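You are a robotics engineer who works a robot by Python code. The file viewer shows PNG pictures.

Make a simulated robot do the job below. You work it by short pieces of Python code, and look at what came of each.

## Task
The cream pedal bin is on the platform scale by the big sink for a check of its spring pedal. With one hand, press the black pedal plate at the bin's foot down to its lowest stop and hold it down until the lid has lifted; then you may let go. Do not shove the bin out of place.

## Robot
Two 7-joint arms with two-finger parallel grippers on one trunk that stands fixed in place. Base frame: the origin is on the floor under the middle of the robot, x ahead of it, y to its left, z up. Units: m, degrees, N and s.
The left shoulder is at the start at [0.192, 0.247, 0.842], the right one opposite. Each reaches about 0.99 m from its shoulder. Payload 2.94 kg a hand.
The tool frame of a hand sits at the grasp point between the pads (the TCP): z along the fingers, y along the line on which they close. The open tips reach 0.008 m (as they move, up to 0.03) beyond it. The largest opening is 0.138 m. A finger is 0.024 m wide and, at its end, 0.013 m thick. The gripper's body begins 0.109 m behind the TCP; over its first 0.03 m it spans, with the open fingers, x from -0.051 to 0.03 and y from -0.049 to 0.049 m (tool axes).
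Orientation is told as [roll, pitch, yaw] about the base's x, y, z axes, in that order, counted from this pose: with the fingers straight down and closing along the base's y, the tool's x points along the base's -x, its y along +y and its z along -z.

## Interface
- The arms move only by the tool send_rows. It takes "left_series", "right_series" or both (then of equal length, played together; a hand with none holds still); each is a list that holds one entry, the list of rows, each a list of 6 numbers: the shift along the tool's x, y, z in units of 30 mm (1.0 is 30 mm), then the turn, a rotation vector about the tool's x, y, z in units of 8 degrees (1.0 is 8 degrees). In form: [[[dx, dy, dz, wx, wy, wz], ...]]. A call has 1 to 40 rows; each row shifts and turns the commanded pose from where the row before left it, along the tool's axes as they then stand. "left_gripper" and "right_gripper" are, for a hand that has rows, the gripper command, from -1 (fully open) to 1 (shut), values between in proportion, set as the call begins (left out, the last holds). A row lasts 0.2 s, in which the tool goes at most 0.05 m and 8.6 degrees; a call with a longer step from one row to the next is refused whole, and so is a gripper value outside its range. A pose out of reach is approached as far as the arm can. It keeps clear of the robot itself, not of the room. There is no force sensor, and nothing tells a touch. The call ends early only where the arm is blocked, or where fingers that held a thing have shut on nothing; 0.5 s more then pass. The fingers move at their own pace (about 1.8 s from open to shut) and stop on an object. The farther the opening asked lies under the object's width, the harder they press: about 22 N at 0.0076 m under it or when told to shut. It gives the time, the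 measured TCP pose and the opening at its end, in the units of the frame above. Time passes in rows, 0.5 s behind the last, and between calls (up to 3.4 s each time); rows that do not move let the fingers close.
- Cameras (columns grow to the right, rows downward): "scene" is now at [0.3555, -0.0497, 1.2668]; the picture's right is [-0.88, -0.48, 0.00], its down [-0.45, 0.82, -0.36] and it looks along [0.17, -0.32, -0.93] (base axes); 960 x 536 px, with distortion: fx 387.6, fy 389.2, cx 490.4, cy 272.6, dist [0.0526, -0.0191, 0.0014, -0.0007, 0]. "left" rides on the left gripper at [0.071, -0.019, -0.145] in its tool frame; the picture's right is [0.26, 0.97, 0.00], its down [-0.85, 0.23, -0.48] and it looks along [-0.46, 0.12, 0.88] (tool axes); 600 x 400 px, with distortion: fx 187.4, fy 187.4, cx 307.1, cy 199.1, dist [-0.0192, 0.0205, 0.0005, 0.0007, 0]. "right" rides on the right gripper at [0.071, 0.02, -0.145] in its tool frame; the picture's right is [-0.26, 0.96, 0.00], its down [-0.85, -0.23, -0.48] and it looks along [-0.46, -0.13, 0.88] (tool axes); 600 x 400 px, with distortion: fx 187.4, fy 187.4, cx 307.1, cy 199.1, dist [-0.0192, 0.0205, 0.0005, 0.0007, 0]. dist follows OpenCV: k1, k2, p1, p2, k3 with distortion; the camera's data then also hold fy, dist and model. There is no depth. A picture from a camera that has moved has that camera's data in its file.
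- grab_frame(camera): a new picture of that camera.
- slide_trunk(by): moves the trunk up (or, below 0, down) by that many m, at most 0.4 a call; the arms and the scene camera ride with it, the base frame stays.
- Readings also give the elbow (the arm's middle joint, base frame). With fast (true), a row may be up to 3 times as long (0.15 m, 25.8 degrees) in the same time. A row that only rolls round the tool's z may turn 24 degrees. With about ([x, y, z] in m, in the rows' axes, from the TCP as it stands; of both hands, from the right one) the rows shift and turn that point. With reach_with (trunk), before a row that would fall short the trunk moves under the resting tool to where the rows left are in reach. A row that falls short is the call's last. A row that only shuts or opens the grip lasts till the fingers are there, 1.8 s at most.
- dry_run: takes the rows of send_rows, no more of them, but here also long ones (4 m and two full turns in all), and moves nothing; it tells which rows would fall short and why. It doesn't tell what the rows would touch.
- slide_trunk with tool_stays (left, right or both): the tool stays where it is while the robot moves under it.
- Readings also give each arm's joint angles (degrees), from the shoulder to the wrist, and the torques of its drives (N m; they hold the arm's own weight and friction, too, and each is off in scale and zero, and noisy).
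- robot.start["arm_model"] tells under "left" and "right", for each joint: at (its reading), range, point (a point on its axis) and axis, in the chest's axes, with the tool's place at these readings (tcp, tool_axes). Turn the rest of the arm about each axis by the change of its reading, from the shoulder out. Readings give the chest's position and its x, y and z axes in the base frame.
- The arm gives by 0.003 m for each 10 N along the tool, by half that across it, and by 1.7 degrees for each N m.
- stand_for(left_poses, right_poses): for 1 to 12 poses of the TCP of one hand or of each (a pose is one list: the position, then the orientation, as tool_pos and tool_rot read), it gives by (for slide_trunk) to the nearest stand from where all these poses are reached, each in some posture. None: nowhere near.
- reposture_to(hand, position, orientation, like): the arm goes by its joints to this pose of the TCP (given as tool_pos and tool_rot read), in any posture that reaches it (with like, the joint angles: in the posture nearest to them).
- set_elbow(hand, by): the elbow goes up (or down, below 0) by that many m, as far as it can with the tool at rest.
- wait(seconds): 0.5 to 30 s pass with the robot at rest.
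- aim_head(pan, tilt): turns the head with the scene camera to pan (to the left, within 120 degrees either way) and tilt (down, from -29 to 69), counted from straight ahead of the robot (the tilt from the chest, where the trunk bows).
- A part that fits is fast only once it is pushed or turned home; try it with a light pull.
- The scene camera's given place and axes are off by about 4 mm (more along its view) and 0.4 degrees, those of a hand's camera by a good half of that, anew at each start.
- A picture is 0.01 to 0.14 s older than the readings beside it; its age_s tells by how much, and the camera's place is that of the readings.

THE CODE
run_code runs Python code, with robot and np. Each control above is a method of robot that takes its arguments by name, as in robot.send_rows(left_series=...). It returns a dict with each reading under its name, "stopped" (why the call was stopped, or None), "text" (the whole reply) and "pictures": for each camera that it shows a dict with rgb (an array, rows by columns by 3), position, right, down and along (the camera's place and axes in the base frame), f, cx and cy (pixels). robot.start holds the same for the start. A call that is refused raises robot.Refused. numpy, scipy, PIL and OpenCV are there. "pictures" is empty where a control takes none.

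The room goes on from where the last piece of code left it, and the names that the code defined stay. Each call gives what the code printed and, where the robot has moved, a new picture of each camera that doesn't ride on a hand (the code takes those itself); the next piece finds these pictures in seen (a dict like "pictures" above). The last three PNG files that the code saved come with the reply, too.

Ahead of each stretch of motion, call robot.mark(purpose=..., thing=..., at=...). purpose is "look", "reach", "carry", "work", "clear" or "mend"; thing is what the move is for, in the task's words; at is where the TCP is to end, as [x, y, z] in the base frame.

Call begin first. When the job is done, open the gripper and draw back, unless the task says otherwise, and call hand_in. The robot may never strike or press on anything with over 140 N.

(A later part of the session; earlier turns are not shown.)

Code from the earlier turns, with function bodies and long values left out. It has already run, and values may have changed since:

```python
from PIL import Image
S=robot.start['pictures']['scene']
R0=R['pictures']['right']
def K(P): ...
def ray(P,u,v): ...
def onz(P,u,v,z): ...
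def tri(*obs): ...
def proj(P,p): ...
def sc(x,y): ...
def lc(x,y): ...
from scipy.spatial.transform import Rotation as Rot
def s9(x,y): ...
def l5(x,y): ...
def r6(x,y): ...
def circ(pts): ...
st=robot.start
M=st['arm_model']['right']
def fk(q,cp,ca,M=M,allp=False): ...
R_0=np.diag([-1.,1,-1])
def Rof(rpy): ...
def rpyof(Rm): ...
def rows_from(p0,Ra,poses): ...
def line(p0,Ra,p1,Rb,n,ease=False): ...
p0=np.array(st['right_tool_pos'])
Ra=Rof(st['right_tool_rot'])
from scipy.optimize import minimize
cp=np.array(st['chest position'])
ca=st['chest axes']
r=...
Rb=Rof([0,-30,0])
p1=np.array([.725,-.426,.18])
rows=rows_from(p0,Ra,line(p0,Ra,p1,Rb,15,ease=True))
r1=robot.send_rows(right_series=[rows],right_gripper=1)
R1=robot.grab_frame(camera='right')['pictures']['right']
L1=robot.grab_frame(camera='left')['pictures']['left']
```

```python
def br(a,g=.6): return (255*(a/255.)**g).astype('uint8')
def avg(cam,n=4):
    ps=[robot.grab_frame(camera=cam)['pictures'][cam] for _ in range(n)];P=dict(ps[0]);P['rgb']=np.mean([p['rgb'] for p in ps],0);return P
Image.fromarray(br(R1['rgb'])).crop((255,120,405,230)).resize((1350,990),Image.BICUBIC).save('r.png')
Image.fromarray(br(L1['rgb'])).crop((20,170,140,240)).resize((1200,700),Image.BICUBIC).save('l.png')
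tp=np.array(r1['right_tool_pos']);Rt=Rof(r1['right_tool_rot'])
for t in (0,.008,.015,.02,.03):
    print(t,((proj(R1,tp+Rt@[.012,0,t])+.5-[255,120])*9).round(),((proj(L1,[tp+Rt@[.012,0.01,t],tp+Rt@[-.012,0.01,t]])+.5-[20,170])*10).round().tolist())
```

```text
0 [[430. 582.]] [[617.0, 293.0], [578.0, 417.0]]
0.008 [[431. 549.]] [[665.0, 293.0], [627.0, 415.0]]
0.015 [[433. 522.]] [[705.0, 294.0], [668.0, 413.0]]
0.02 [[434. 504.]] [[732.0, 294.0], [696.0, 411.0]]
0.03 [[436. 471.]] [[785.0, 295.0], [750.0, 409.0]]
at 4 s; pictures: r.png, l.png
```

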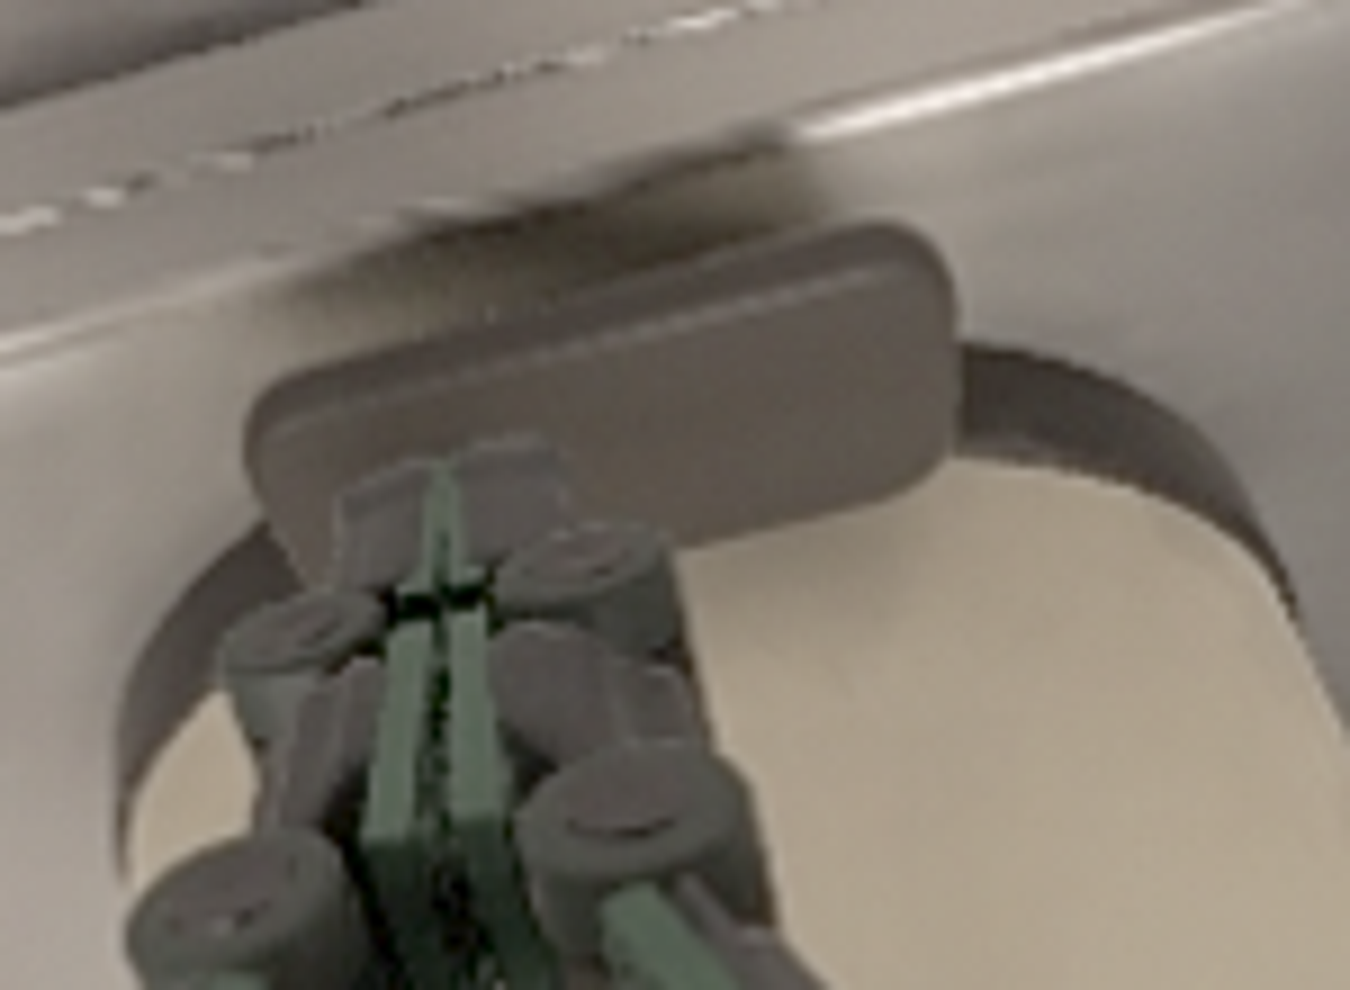

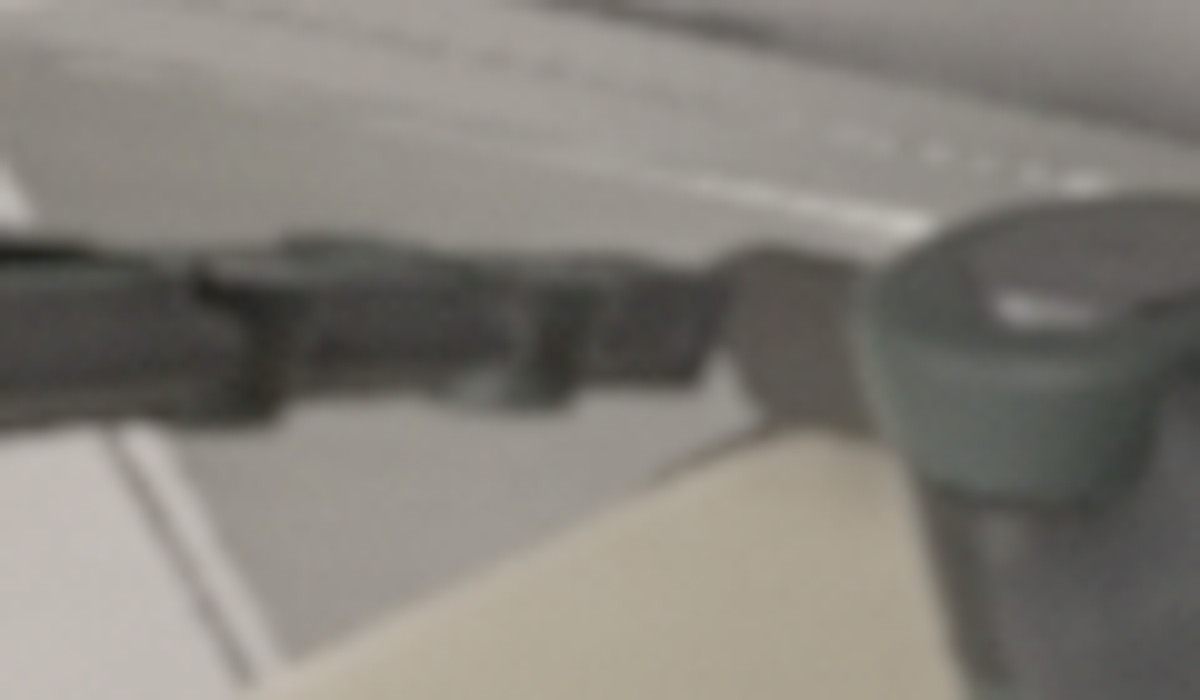

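```python
def r9(x,y): return (R1,255+x/9-.5,120+y/9-.5)
def r2(x,y): return (R1,x/2-.5,y/2-.5)
print('near corner',tri(s9(110,1097),r2(1004,181)),tri(l5(1115,378),r2(1004,181)))
print('far corner',tri(s9(733,135),r2(340,364)),tri(r6(138,408),l5(70,172),r2(340,364)))
for z in (.065,.07,.075): print('plat',z,onz(*r9(900,108),z).round(4),onz(*r9(30,355),z).round(4),'base',circ([onz(*r9(*c),z) for c in [(970,343),(1100,370),(1200,425),(1270,540),(260,525),(170,610),(120,710)]]))
for z in (.105,.11,.115,.12,.125):
    print(z,'front top',onz(*r9(560,355),z).round(4),onz(*r9(860,275),z).round(4),'front bot',onz(*r9(560,305),z-.008).round(4),'back',onz(*r9(750,535),z).round(4),'sides',onz(*r9(955,400),z).round(4),onz(*r9(270,520),z).round(4),'| scene',onz(*s9(470,570),z-.008).round(4))
print('floor',onz(*r2(598,230),0),onz(*r2(530,5),0),onz(*sc(838,738),0),onz(R0,683/2-.5,431/2-.5,0))
```

```text
near corner (array([ 0.7536, -0.2015,  0.0902]), [0.0025, 0.0025]) (array([ 0.7579, -0.1918,  0.0813]), [0.0006, 0.0006])
far corner (array([ 0.7731, -0.6522,  0.0576]), [0.0049, 0.0049]) (array([ 0.7632, -0.6342,  0.0738]), [0.0029, 0.0048, 0.0028])
plat 0.065 [ 0.7731 -0.3531  0.065 ] [ 0.7743 -0.4954  0.065 ] base [ 0.949 -0.408  0.137]
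plat 0.07 [ 0.7686 -0.3544  0.07  ] [ 0.7698 -0.4932  0.07  ] base [ 0.941 -0.408  0.134]
plat 0.075 [ 0.7642 -0.3557  0.075 ] [ 0.7653 -0.491   0.075 ] base [ 0.932 -0.408  0.13 ]
0.105 front top [ 0.7639 -0.4112  0.105 ] [ 0.7638 -0.3693  0.105 ] front bot [ 0.7626 -0.4096  0.097 ] back [ 0.8156 -0.3891  0.105 ] sides [ 0.7949 -0.356   0.105 ] [ 0.7822 -0.4598  0.105 ] | scene [ 0.7491 -0.4308  0.097 ]
0.11 front top [ 0.7587 -0.411   0.11  ] [ 0.7585 -0.3704  0.11  ] front bot [ 0.7577 -0.4095  0.102 ] back [ 0.8088 -0.3896  0.11  ] sides [ 0.7887 -0.3575  0.11  ] [ 0.7764 -0.4582  0.11  ] | scene [ 0.7474 -0.4291  0.102 ]
0.115 front top [ 0.7534 -0.4108  0.115 ] [ 0.7533 -0.3715  0.115 ] front bot [ 0.7527 -0.4094  0.107 ] back [ 0.802  -0.3901  0.115 ] sides [ 0.7825 -0.359   0.115 ] [ 0.7706 -0.4565  0.115 ] | scene [ 0.7458 -0.4275  0.107 ]
0.12 front top [ 0.7481 -0.4107  0.12  ] [ 0.748  -0.3726  0.12  ] front bot [ 0.7477 -0.4093  0.112 ] back [ 0.7951 -0.3906  0.12  ] sides [ 0.7763 -0.3605  0.12  ] [ 0.7648 -0.4549  0.12  ] | scene [ 0.7441 -0.4259  0.112 ]
0.125 front top [ 0.7429 -0.4105  0.125 ] [ 0.7428 -0.3737  0.125 ] front bot [ 0.7427 -0.4092  0.117 ] back [ 0.7883 -0.3911  0.125 ] sides [ 0.7701 -0.362   0.125 ] [ 0.759  -0.4532  0.125 ] | scene [ 0.7424 -0.4242  0.117 ]
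floor [ 0.76731616 -0.42402714  0.        ] [ 0.64004806 -0.42422105  0.        ] [ 0.57688367 -0.44105033  0.        ] [ 0.57122013 -0.42681243  0.        ]
at 4 s; pictures: none, as the robot has not moved
```

```python
S1=robot.grab_frame(camera='scene')['pictures']['scene']
from PIL import ImageDraw
I=Image.fromarray(br(S1['rgb'])).crop((410,215,480,275)).resize((1120,960),Image.BICUBIC);D=ImageDraw.Draw(I)
for c in ([.012,.013,.028],[.012,-.013,.028],[-.012,.013,.028],[-.012,-.013,.028],[0,0,0],[-.03,.049,-.109],[-.03,-.049,-.109]):
    u,v=(proj(S1,tp+Rt@c)[0]+.5-[410,215])*16;D.ellipse([u-4,v-4,u+4,v+4],fill='red')
I.save('a.png')
def jac(r):
    q=np.array(r['right_joint angles'],float);J=[]
    f=lambda q:(lambda p,Rm:p+Rm@[.012,0,.028])(*fk(q,np.array(r['chest position']),r['chest axes']))
    for i in range(7):
        d=np.zeros(7);d[i]=.01;J.append((f(q+d)-f(q-d))/np.radians(.02))
    return np.array(J)
print(jac(r1).round(3))
```

```text
[[ 0.73   0.237  0.494]
 [ 0.094 -0.726  0.26 ]
 [ 0.308 -0.29   0.315]
 [ 0.203  0.497  0.283]
 [-0.105  0.125 -0.103]
 [ 0.208  0.162  0.109]
 [-0.     0.012 -0.   ]]
at 4 s; pictures: a.png
```

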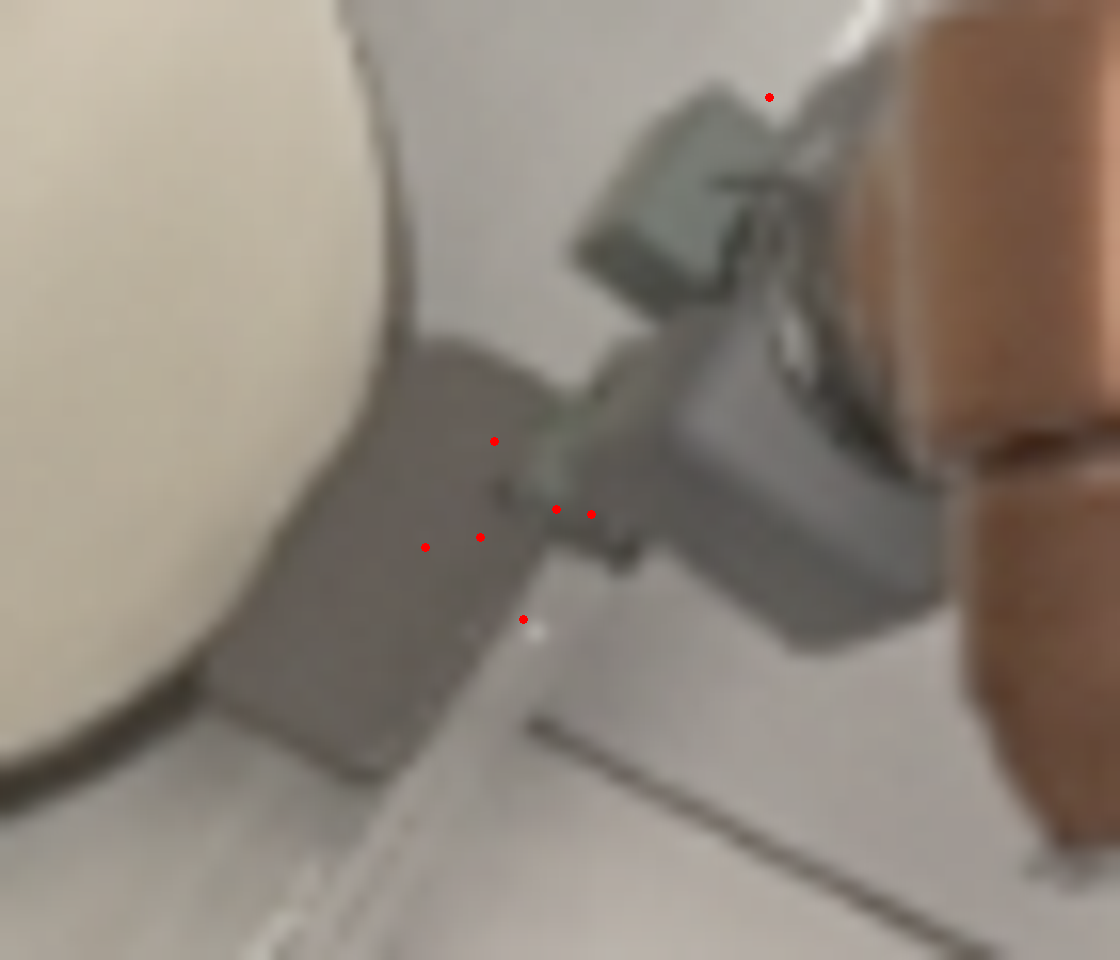

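```python
pts=[[.734,-.4215,.179],[.746,-.4155,.175],[.755,-.411,.168],[.757,-.41,.160],[.757,-.41,.153],[.757,-.41,.147],[.757,-.41,.141],[.757,-.41,.135],[.757,-.41,.130],[.757,-.41,.126]]
rows=rows_from(p1,Rb,[(p,Rb) for p in pts]);cmd=np.array(pts[-1])
robot.mark(purpose='work',thing='black pedal plate',at=cmd.tolist())
r2_=robot.send_rows(right_series=[rows])
print(r2_['text'])
R2=robot.grab_frame(camera='right')['pictures']['right'];S2=robot.grab_frame(camera='scene')['pictures']['scene']
Image.fromarray(br(R2['rgb'])).crop((200,100,440,280)).resize((1200,900),Image.BICUBIC).save('r.png')
Image.fromarray(S2['rgb']).crop((260,80,520,340)).resize((1040,1040),Image.LANCZOS).save('a.png')
```

```text
t: 6.1
left_tool_pos: [0.5099, -0.029, 0.3467]
left_tool_rot: [0.1, 0.0, 0.1]
left_finger_gap: 0.1381
left_joint angles: [42.4, 7.1, -48.2, 110.5, 16.3, -115.2, 65.8]
left_joint torques: [18.74, -5.51, 3.3, 5.07, -0.87, -0.17, -0.08]
left_elbow: [0.3104, 0.2357, 0.4851]
right_tool_pos: [0.7572, -0.4107, 0.1306]
right_tool_rot: [-0.1, -30.2, 0.0]
right_finger_gap: 0.0001
right_joint angles: [40.4, 35.4, -33.3, 58.4, 25.2, -30.7, 30.5]
right_joint torques: [13.35, 11.65, 4.12, 3.51, -0.58, 0.39, 0.02]
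right_elbow: [0.324, -0.4177, 0.536]
right joints allow a turn about the tool's z of: [260.0, -360.0]
trunk travel left (down, up): [-0.024, 0.711]
chest position: [0.1594, -0.0014, 0.8519]
chest axes: [[0.8977, 0.0001, -0.4406], [-0.0002, 1.0, -0.0001], [0.4406, 0.0002, 0.8977]]
head pan, tilt: [-61.1, 68.8]
at 6 s; pictures: scene, r.png, a.png
```

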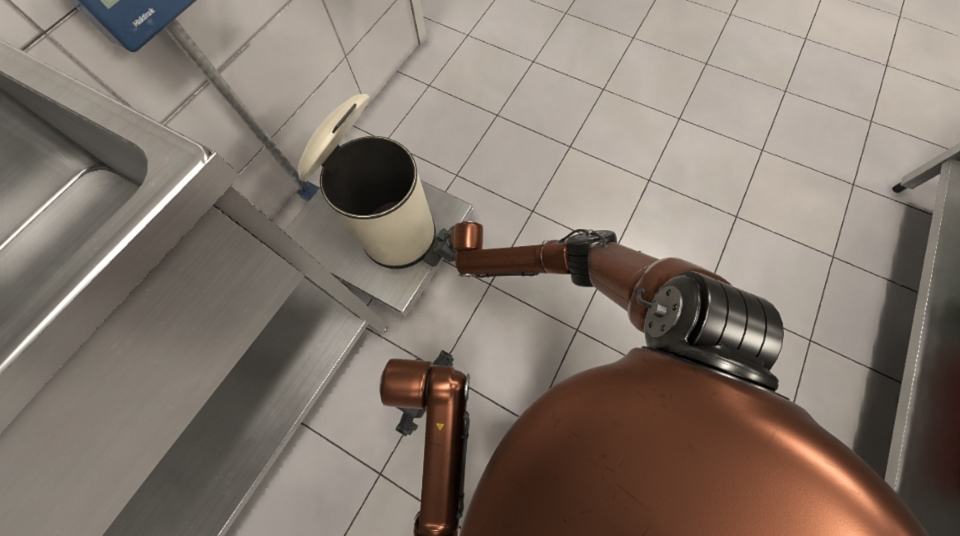

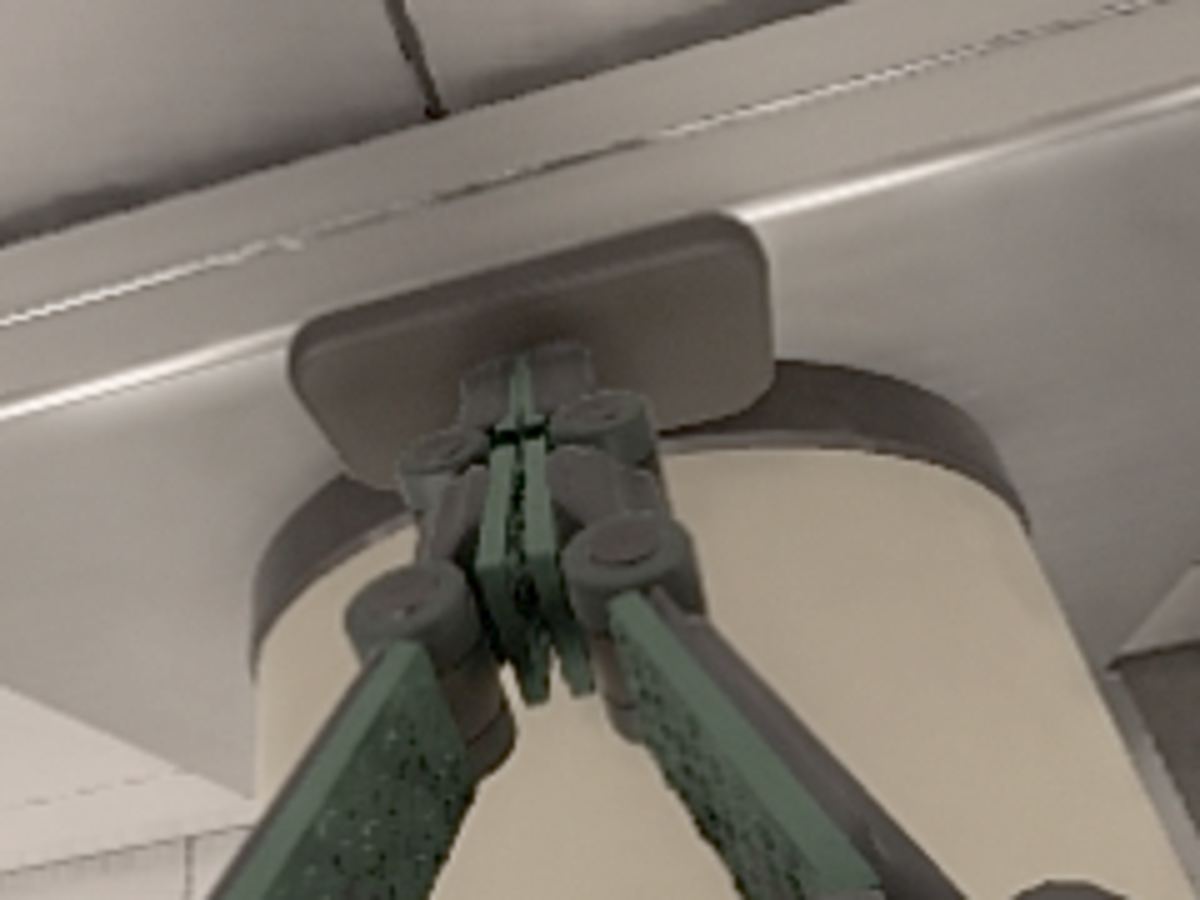

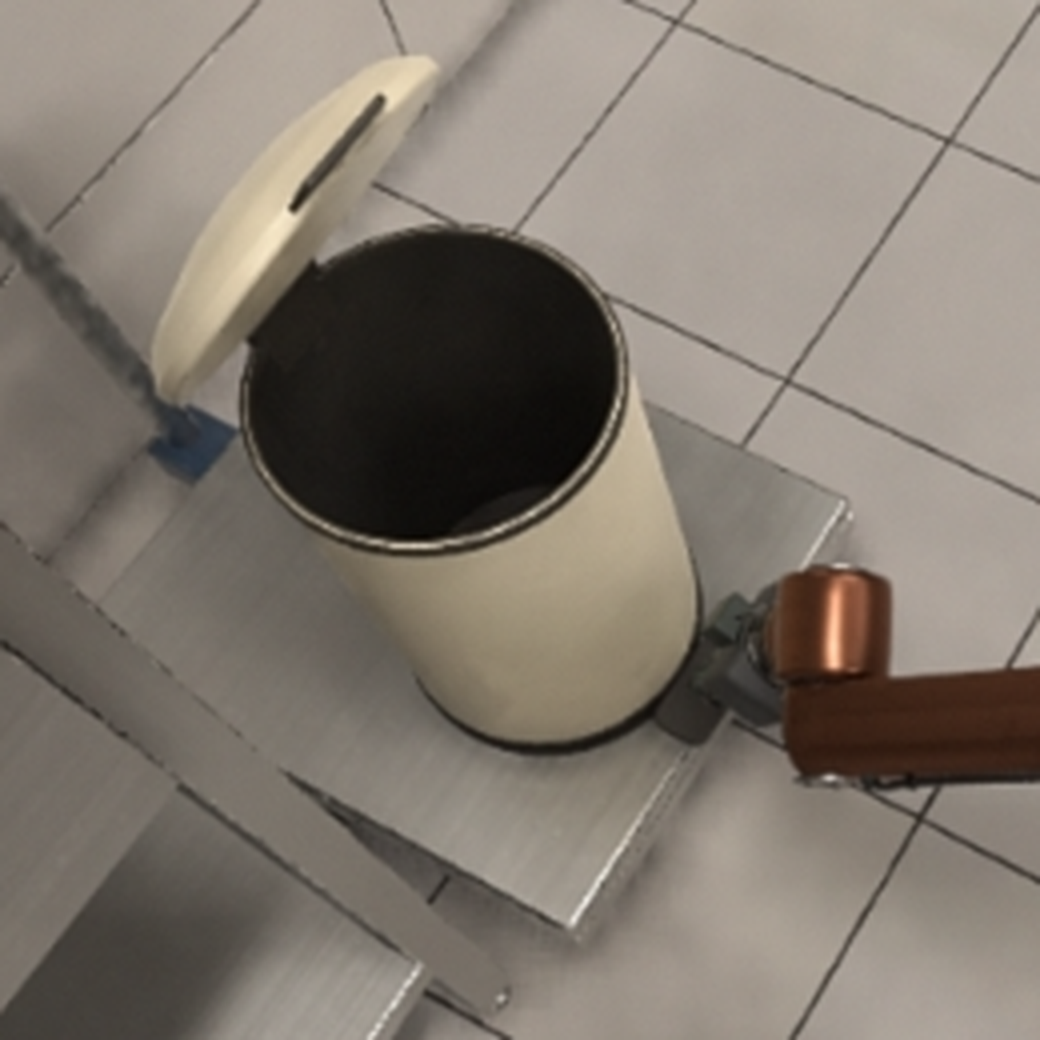

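```python
def press(dz,n=3):
    global cmd
    new=cmd+[0,0,-dz]
    robot.mark(purpose='work',thing='black pedal plate',at=new.tolist())
    r=robot.send_rows(right_series=[rows_from(cmd,Rb,line(cmd,Rb,new,Rb,n))]);cmd=new
    print(r['stopped'],cmd,r['right_tool_pos'],r['right_tool_rot'],r['right_joint torques'],r['right_finger_gap'])
    Rr=robot.grab_frame(camera='right')['pictures']['right'];Ss=robot.grab_frame(camera='scene')['pictures']['scene']
    Image.fromarray(br(Rr['rgb'])).crop((200,100,440,280)).resize((1200,900),Image.BICUBIC).save('r.png')
    Image.fromarray(Ss['rgb']).crop((260,80,520,340)).resize((1040,1040),Image.LANCZOS).save('a.png')
    return r,Rr,Ss
r3,R3,S3=press(.007)
```

```text
None [ 0.757 -0.41   0.119] [0.7585, -0.4108, 0.1229] [-0.1, -30.5, 0.1] [11.41, 11.09, 3.22, 2.8, -0.22, -0.31, 0.07] 0.0001
at 7 s; pictures: scene, r.png, a.png
```

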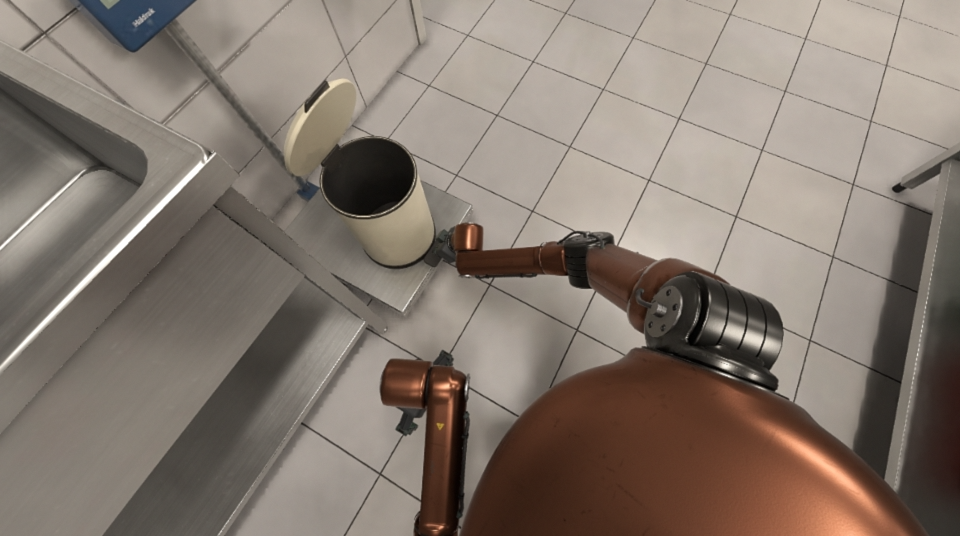

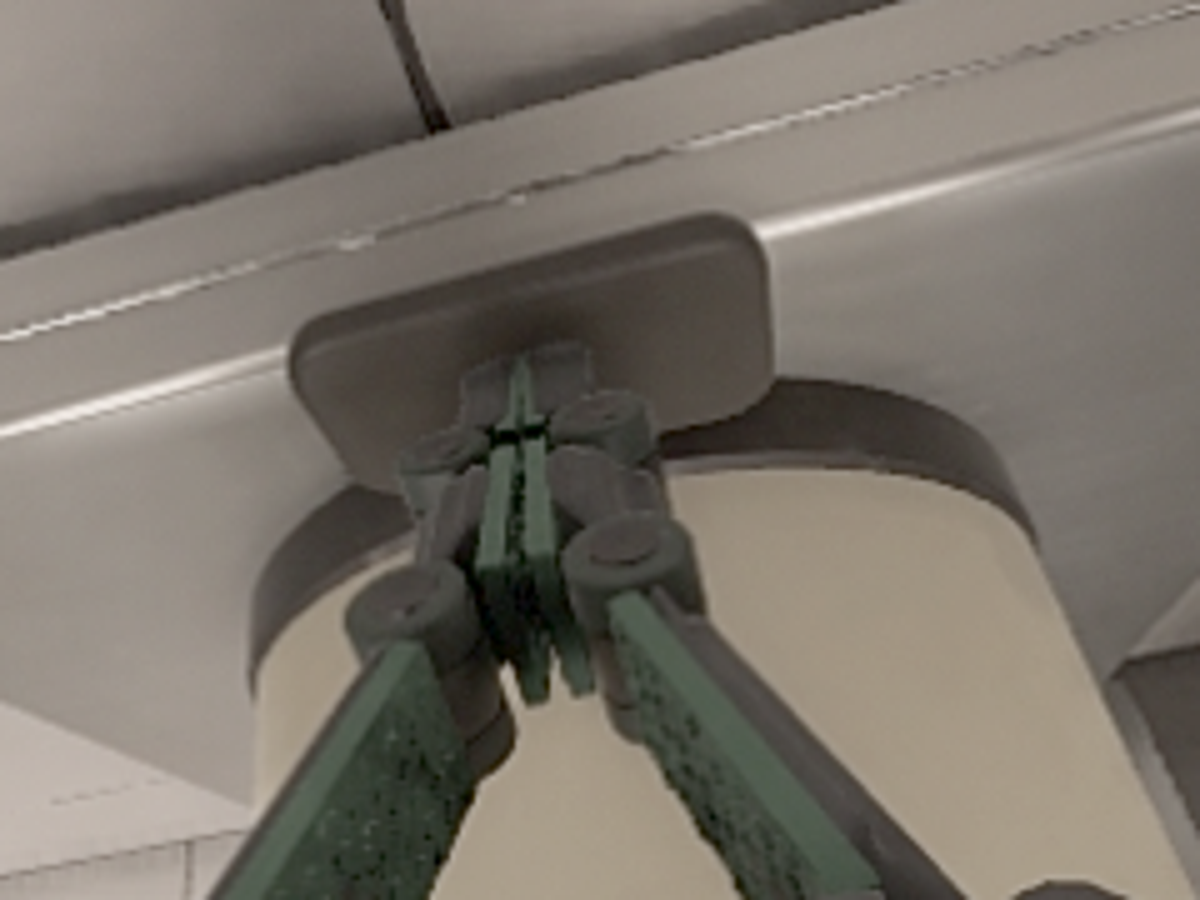

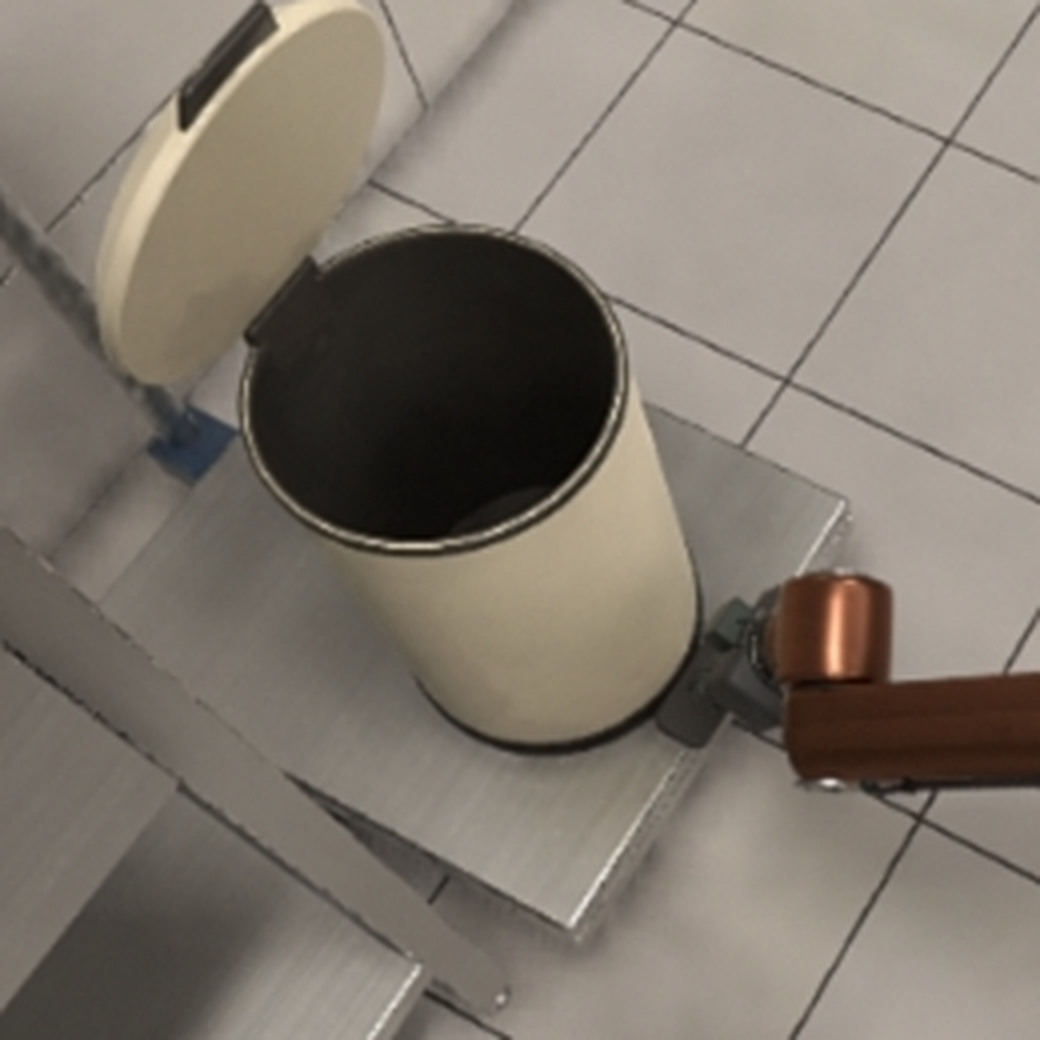

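```python
r4,R4,S4=press(.005)
```

```text
None [ 0.757 -0.41   0.114] [0.7585, -0.4108, 0.1227] [-0.1, -30.5, 0.1] [8.94, 9.31, 2.36, 1.19, -0.03, -0.61, 0.06] 0.0001
at 8 s; pictures: scene, r.png, a.png
```

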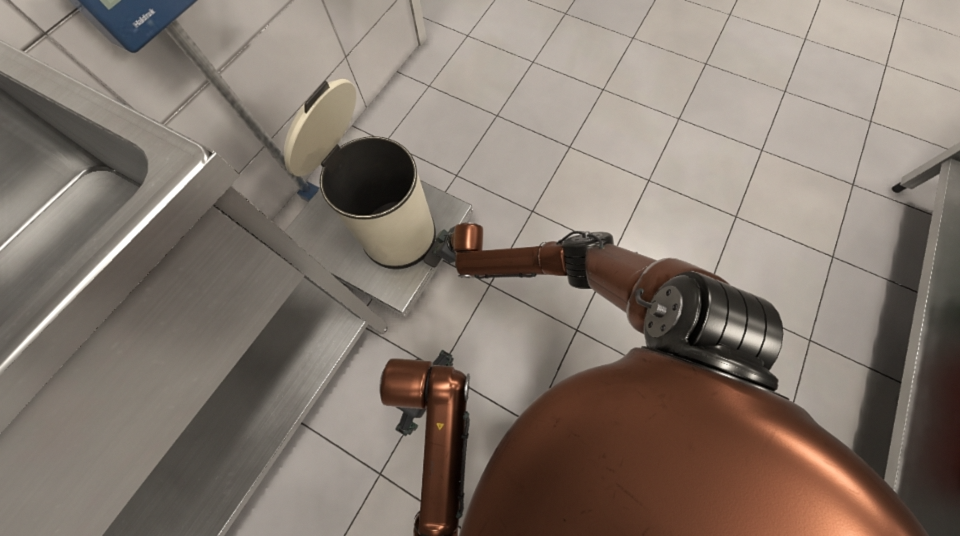

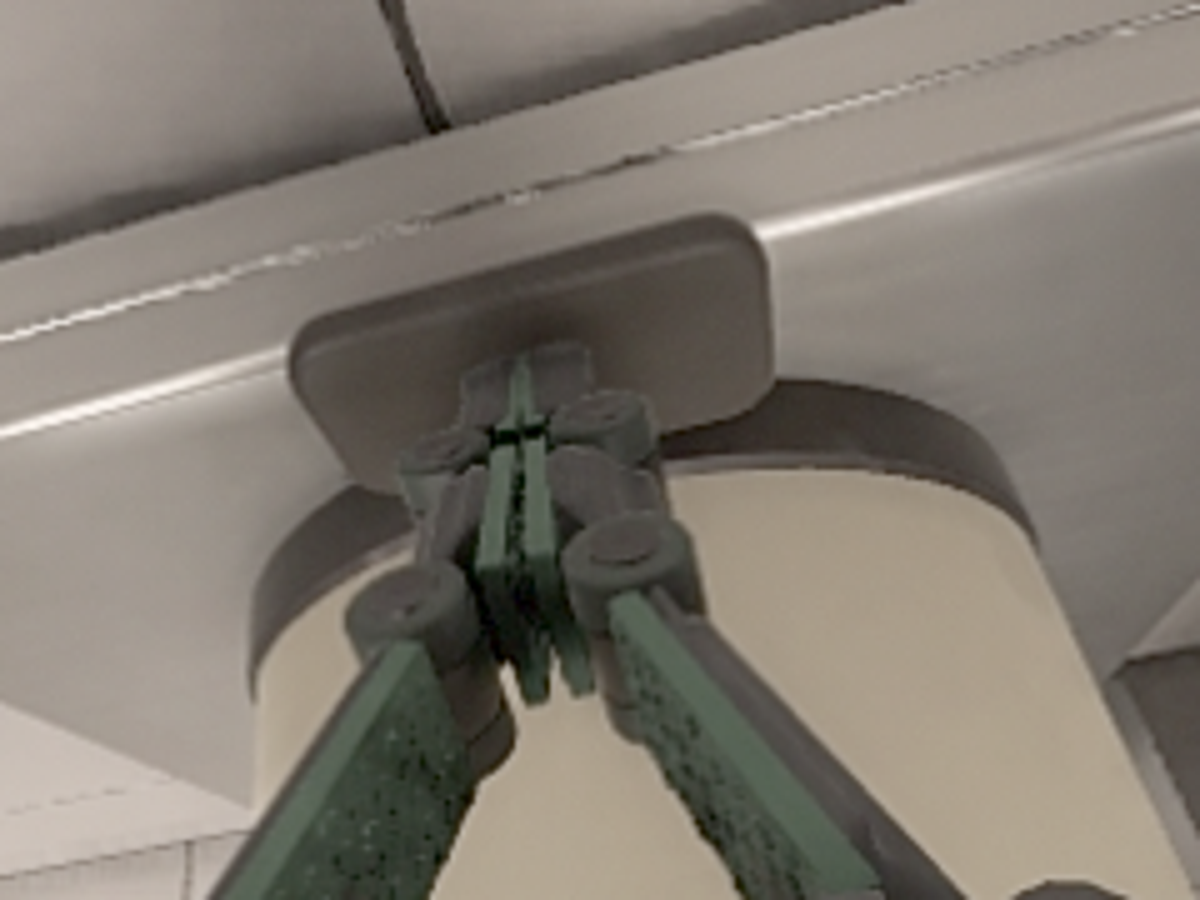

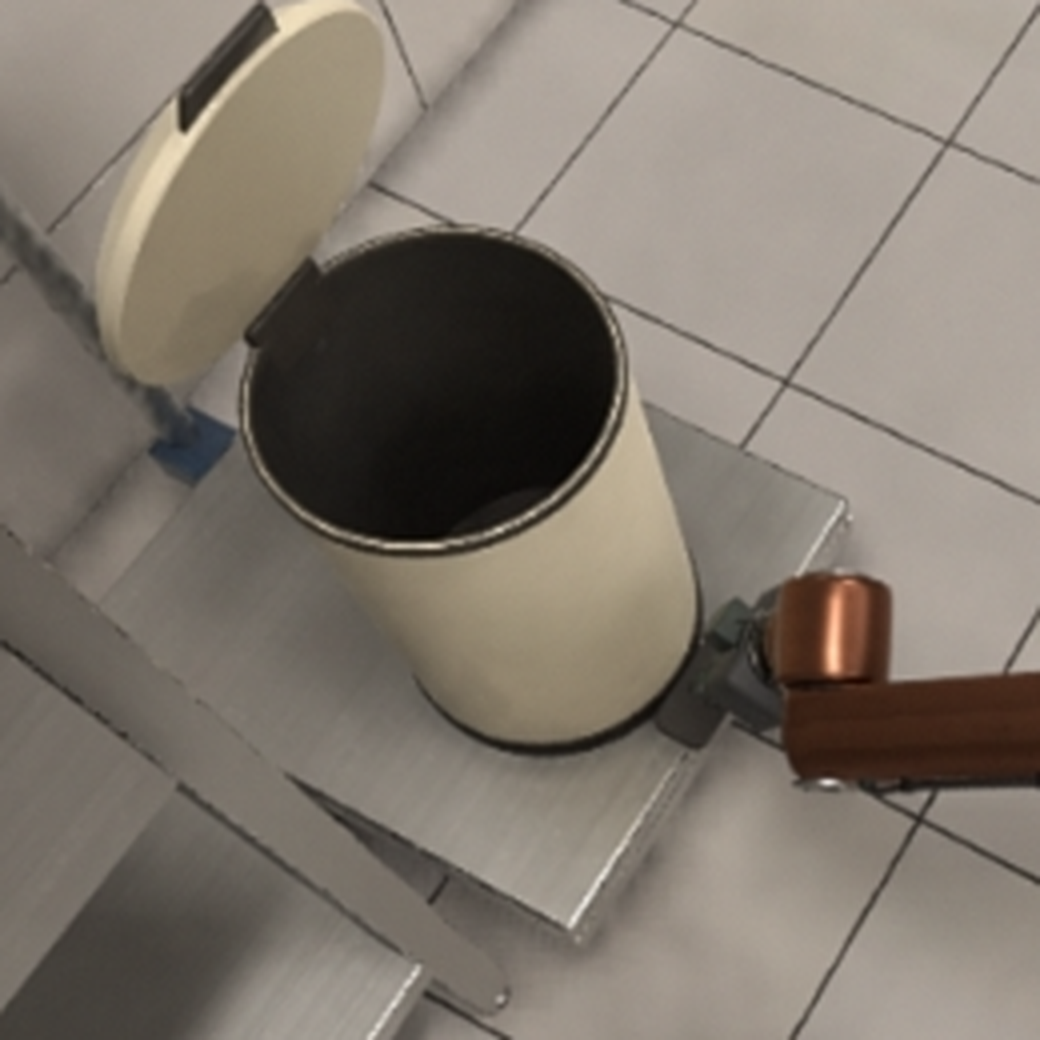

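```python
J=jac(r4)
for a,b in ((r2_,r3),(r3,r4)):
    dt=np.array(b['right_joint torques'])-a['right_joint torques'];F=np.linalg.lstsq(J,dt,rcond=None)[0];print(F.round(1),(J@F-dt).round(2))
# lid angle
def s4(P,x,y): return (P,260+x/4-.5,80+y/4-.5)
h=onz(*s4(S4,283,302),.425);print('hinge',h)
tab=(onz(*sc(567,347),.425)+onz(*sc(513,428),.425))/2;Ln=np.linalg.norm(tab-h);print(tab,Ln)
for P,c in ((S2,(338,153)),(S3,(222,52)),(S4,(222,54))):
    uv=np.array(s4(P,*c)[1:]);an=np.arange(0,110,.5)
    e=[np.linalg.norm(proj(P,h+(tab-h)*np.cos(np.radians(a))+[0,0,Ln*np.sin(np.radians(a))])[0]-uv) for a in an];print(an[np.argmin(e)],min(e))
def r5(P,x,y): return (P,200+x/5-.5,100+y/5-.5)
for z in (.07,.075,.08,.085): print(z,onz(*r5(R4,830,215),z).round(4),onz(*r9(900,108),z).round(4),'pedal bottom',onz(*r5(R4,520,262),z).round(4))
for z in (.09,.095,.1): print(z,onz(*r5(R4,520,298),z).round(4),onz(*r5(R4,772,330),z).round(4),onz(*r5(R4,312,420),z).round(4))
```

```text
[-2.   0.2 -0.9] [-0.1  -0.05  0.15  0.02 -0.08  0.17 -0.05]
[ 2.8 -0.3 -8.4] [ 0.15  0.15 -0.35 -0.01  0.24 -0.11  0.01]
hinge [ 1.03765336 -0.4222281   0.425     ]
[ 0.77910181 -0.42321749  0.425     ] 0.2585534415085199
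56.0 4.529049097898911
71.5 1.9020223069668627
71.0 2.034668907626862
0.07 [ 0.7707 -0.3448  0.07  ] [ 0.7686 -0.3544  0.07  ] pedal bottom [ 0.7609 -0.4088  0.07  ]
0.075 [ 0.7655 -0.3465  0.075 ] [ 0.7642 -0.3557  0.075 ] pedal bottom [ 0.7561 -0.4082  0.075 ]
0.08 [ 0.7604 -0.3482  0.08  ] [ 0.7597 -0.357   0.08  ] pedal bottom [ 0.7513 -0.4076  0.08  ]
0.085 [ 0.7552 -0.3498  0.085 ] [ 0.7553 -0.3583  0.085 ] pedal bottom [ 0.7465 -0.407   0.085 ]
0.09 [ 0.7503 -0.4086  0.09  ] [ 0.7777 -0.3623  0.09  ] [ 0.7692 -0.4585  0.09  ]
0.095 [ 0.7452 -0.408   0.095 ] [ 0.7714 -0.3635  0.095 ] [ 0.7633 -0.4558  0.095 ]
0.1 [ 0.74   -0.4073  0.1   ] [ 0.7651 -0.3647  0.1   ] [ 0.7574 -0.4531  0.1   ]
at 8 s; pictures: none, as the robot has not moved
```

```python
up=np.array([.755,-.41,.168])
rows=[[0.]*6]*4+rows_from(cmd,Rb,line(cmd,Rb,up,Rb,8))
robot.mark(purpose='clear',thing='black pedal plate',at=up.tolist())
r5_=robot.send_rows(right_series=[rows]);print(r5_['stopped'],r5_['right_tool_pos'])
back=np.array([.63,-.415,.29])
robot.mark(purpose='clear',thing='black pedal plate',at=back.tolist())
r6_=robot.send_rows(right_series=[rows_from(up,Rb,line(up,Rb,back,Rb,8,ease=True))],right_gripper=-1);print(r6_['text'])
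S6=robot.grab_frame(camera='scene')['pictures']['scene'];R6=robot.grab_frame(camera='right')['pictures']['right']
Image.fromarray(np.hstack([S['rgb'][100:340,280:520],S6['rgb'][100:340,280:520]])).resize((1440,720),Image.LANCZOS).save('a.png')
Image.fromarray(br(R6['rgb'])).resize((1200,800),Image.LANCZOS).save('r.png')
```

```text
None [0.7547, -0.4098, 0.1695]
t: 13.2
left_tool_pos: [0.5105, -0.0292, 0.3466]
left_tool_rot: [0.2, 0.1, 0.1]
left_finger_gap: 0.1381
left_joint angles: [42.4, 7.0, -48.2, 110.5, 16.3, -115.3, 65.8]
left_joint torques: [18.26, -5.02, 2.88, 4.94, -0.91, -0.17, -0.06]
left_elbow: [0.3084, 0.2369, 0.4818]
right_tool_pos: [0.6298, -0.4154, 0.2907]
right_tool_rot: [-0.1, -30.1, 0.2]
right_finger_gap: 0.1378
right_joint angles: [13.9, 52.8, -21.4, 110.2, 19.4, -52.1, 43.5]
right_joint torques: [6.29, 15.81, 8.47, 6.92, -1.4, 0.42, 0.09]
right_elbow: [0.1791, -0.535, 0.5974]
right joints allow a turn about the tool's z of: [230.0, -320.0]
trunk travel left (down, up): [-0.024, 0.711]
chest position: [0.1596, -0.0007, 0.8514]
chest axes: [[0.8971, 0.0002, -0.4418], [-0.0001, 1.0, 0.0003], [0.4418, -0.0003, 0.8971]]
head pan, tilt: [-61.1, 68.8]
at 13 s; pictures: scene, a.png, r.png
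```

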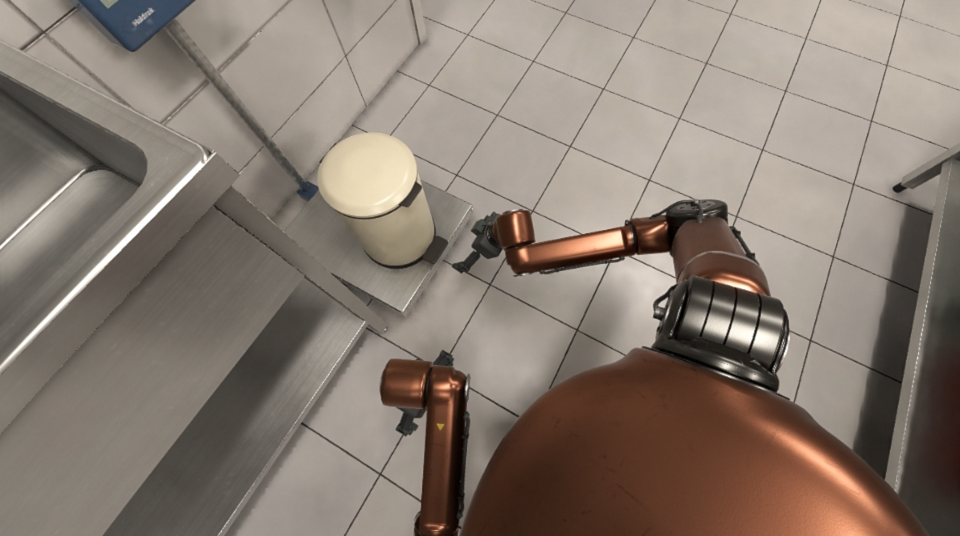

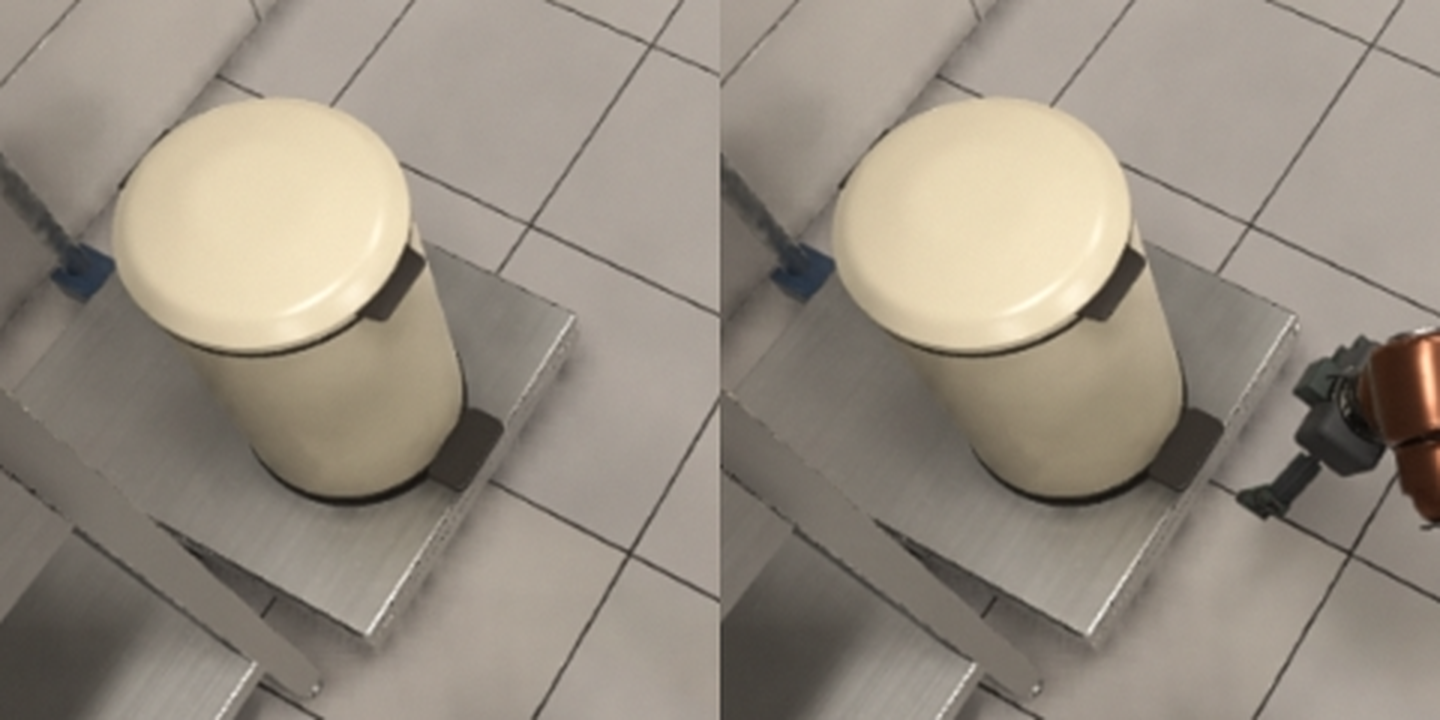

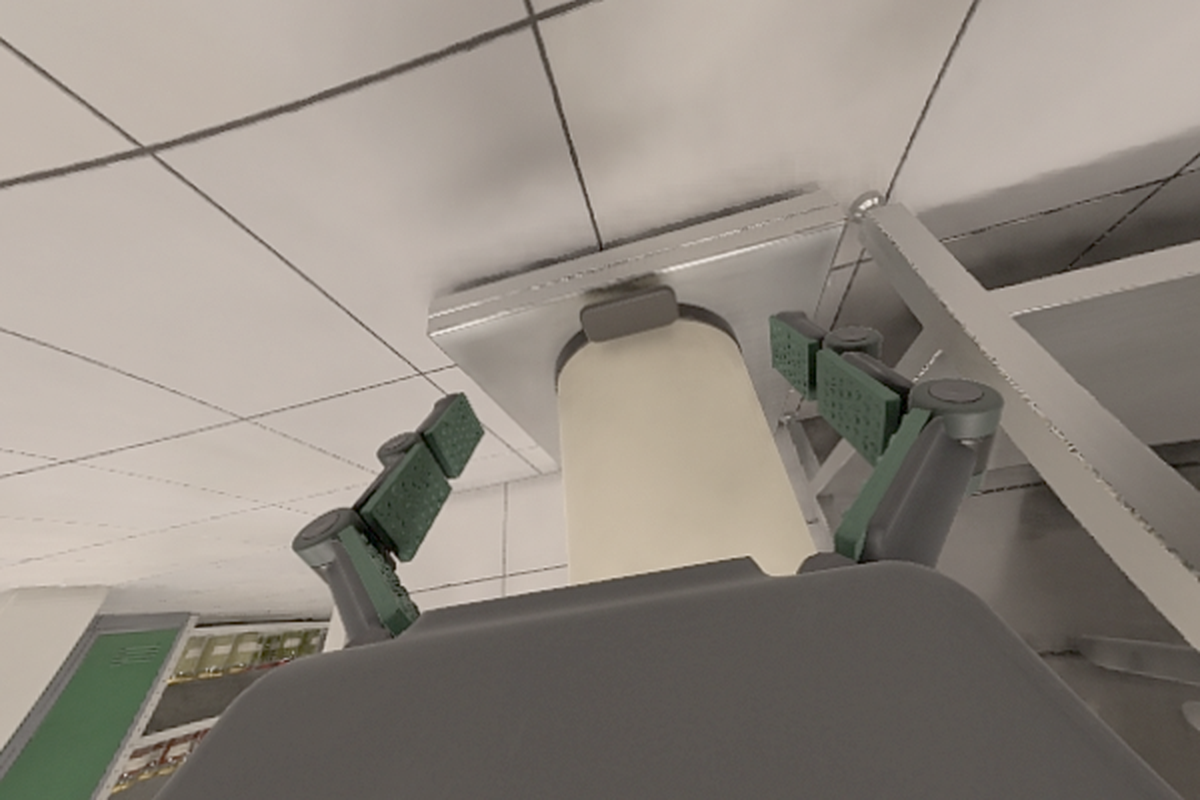

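Request:
hand_in()

```text
Handed in.
```

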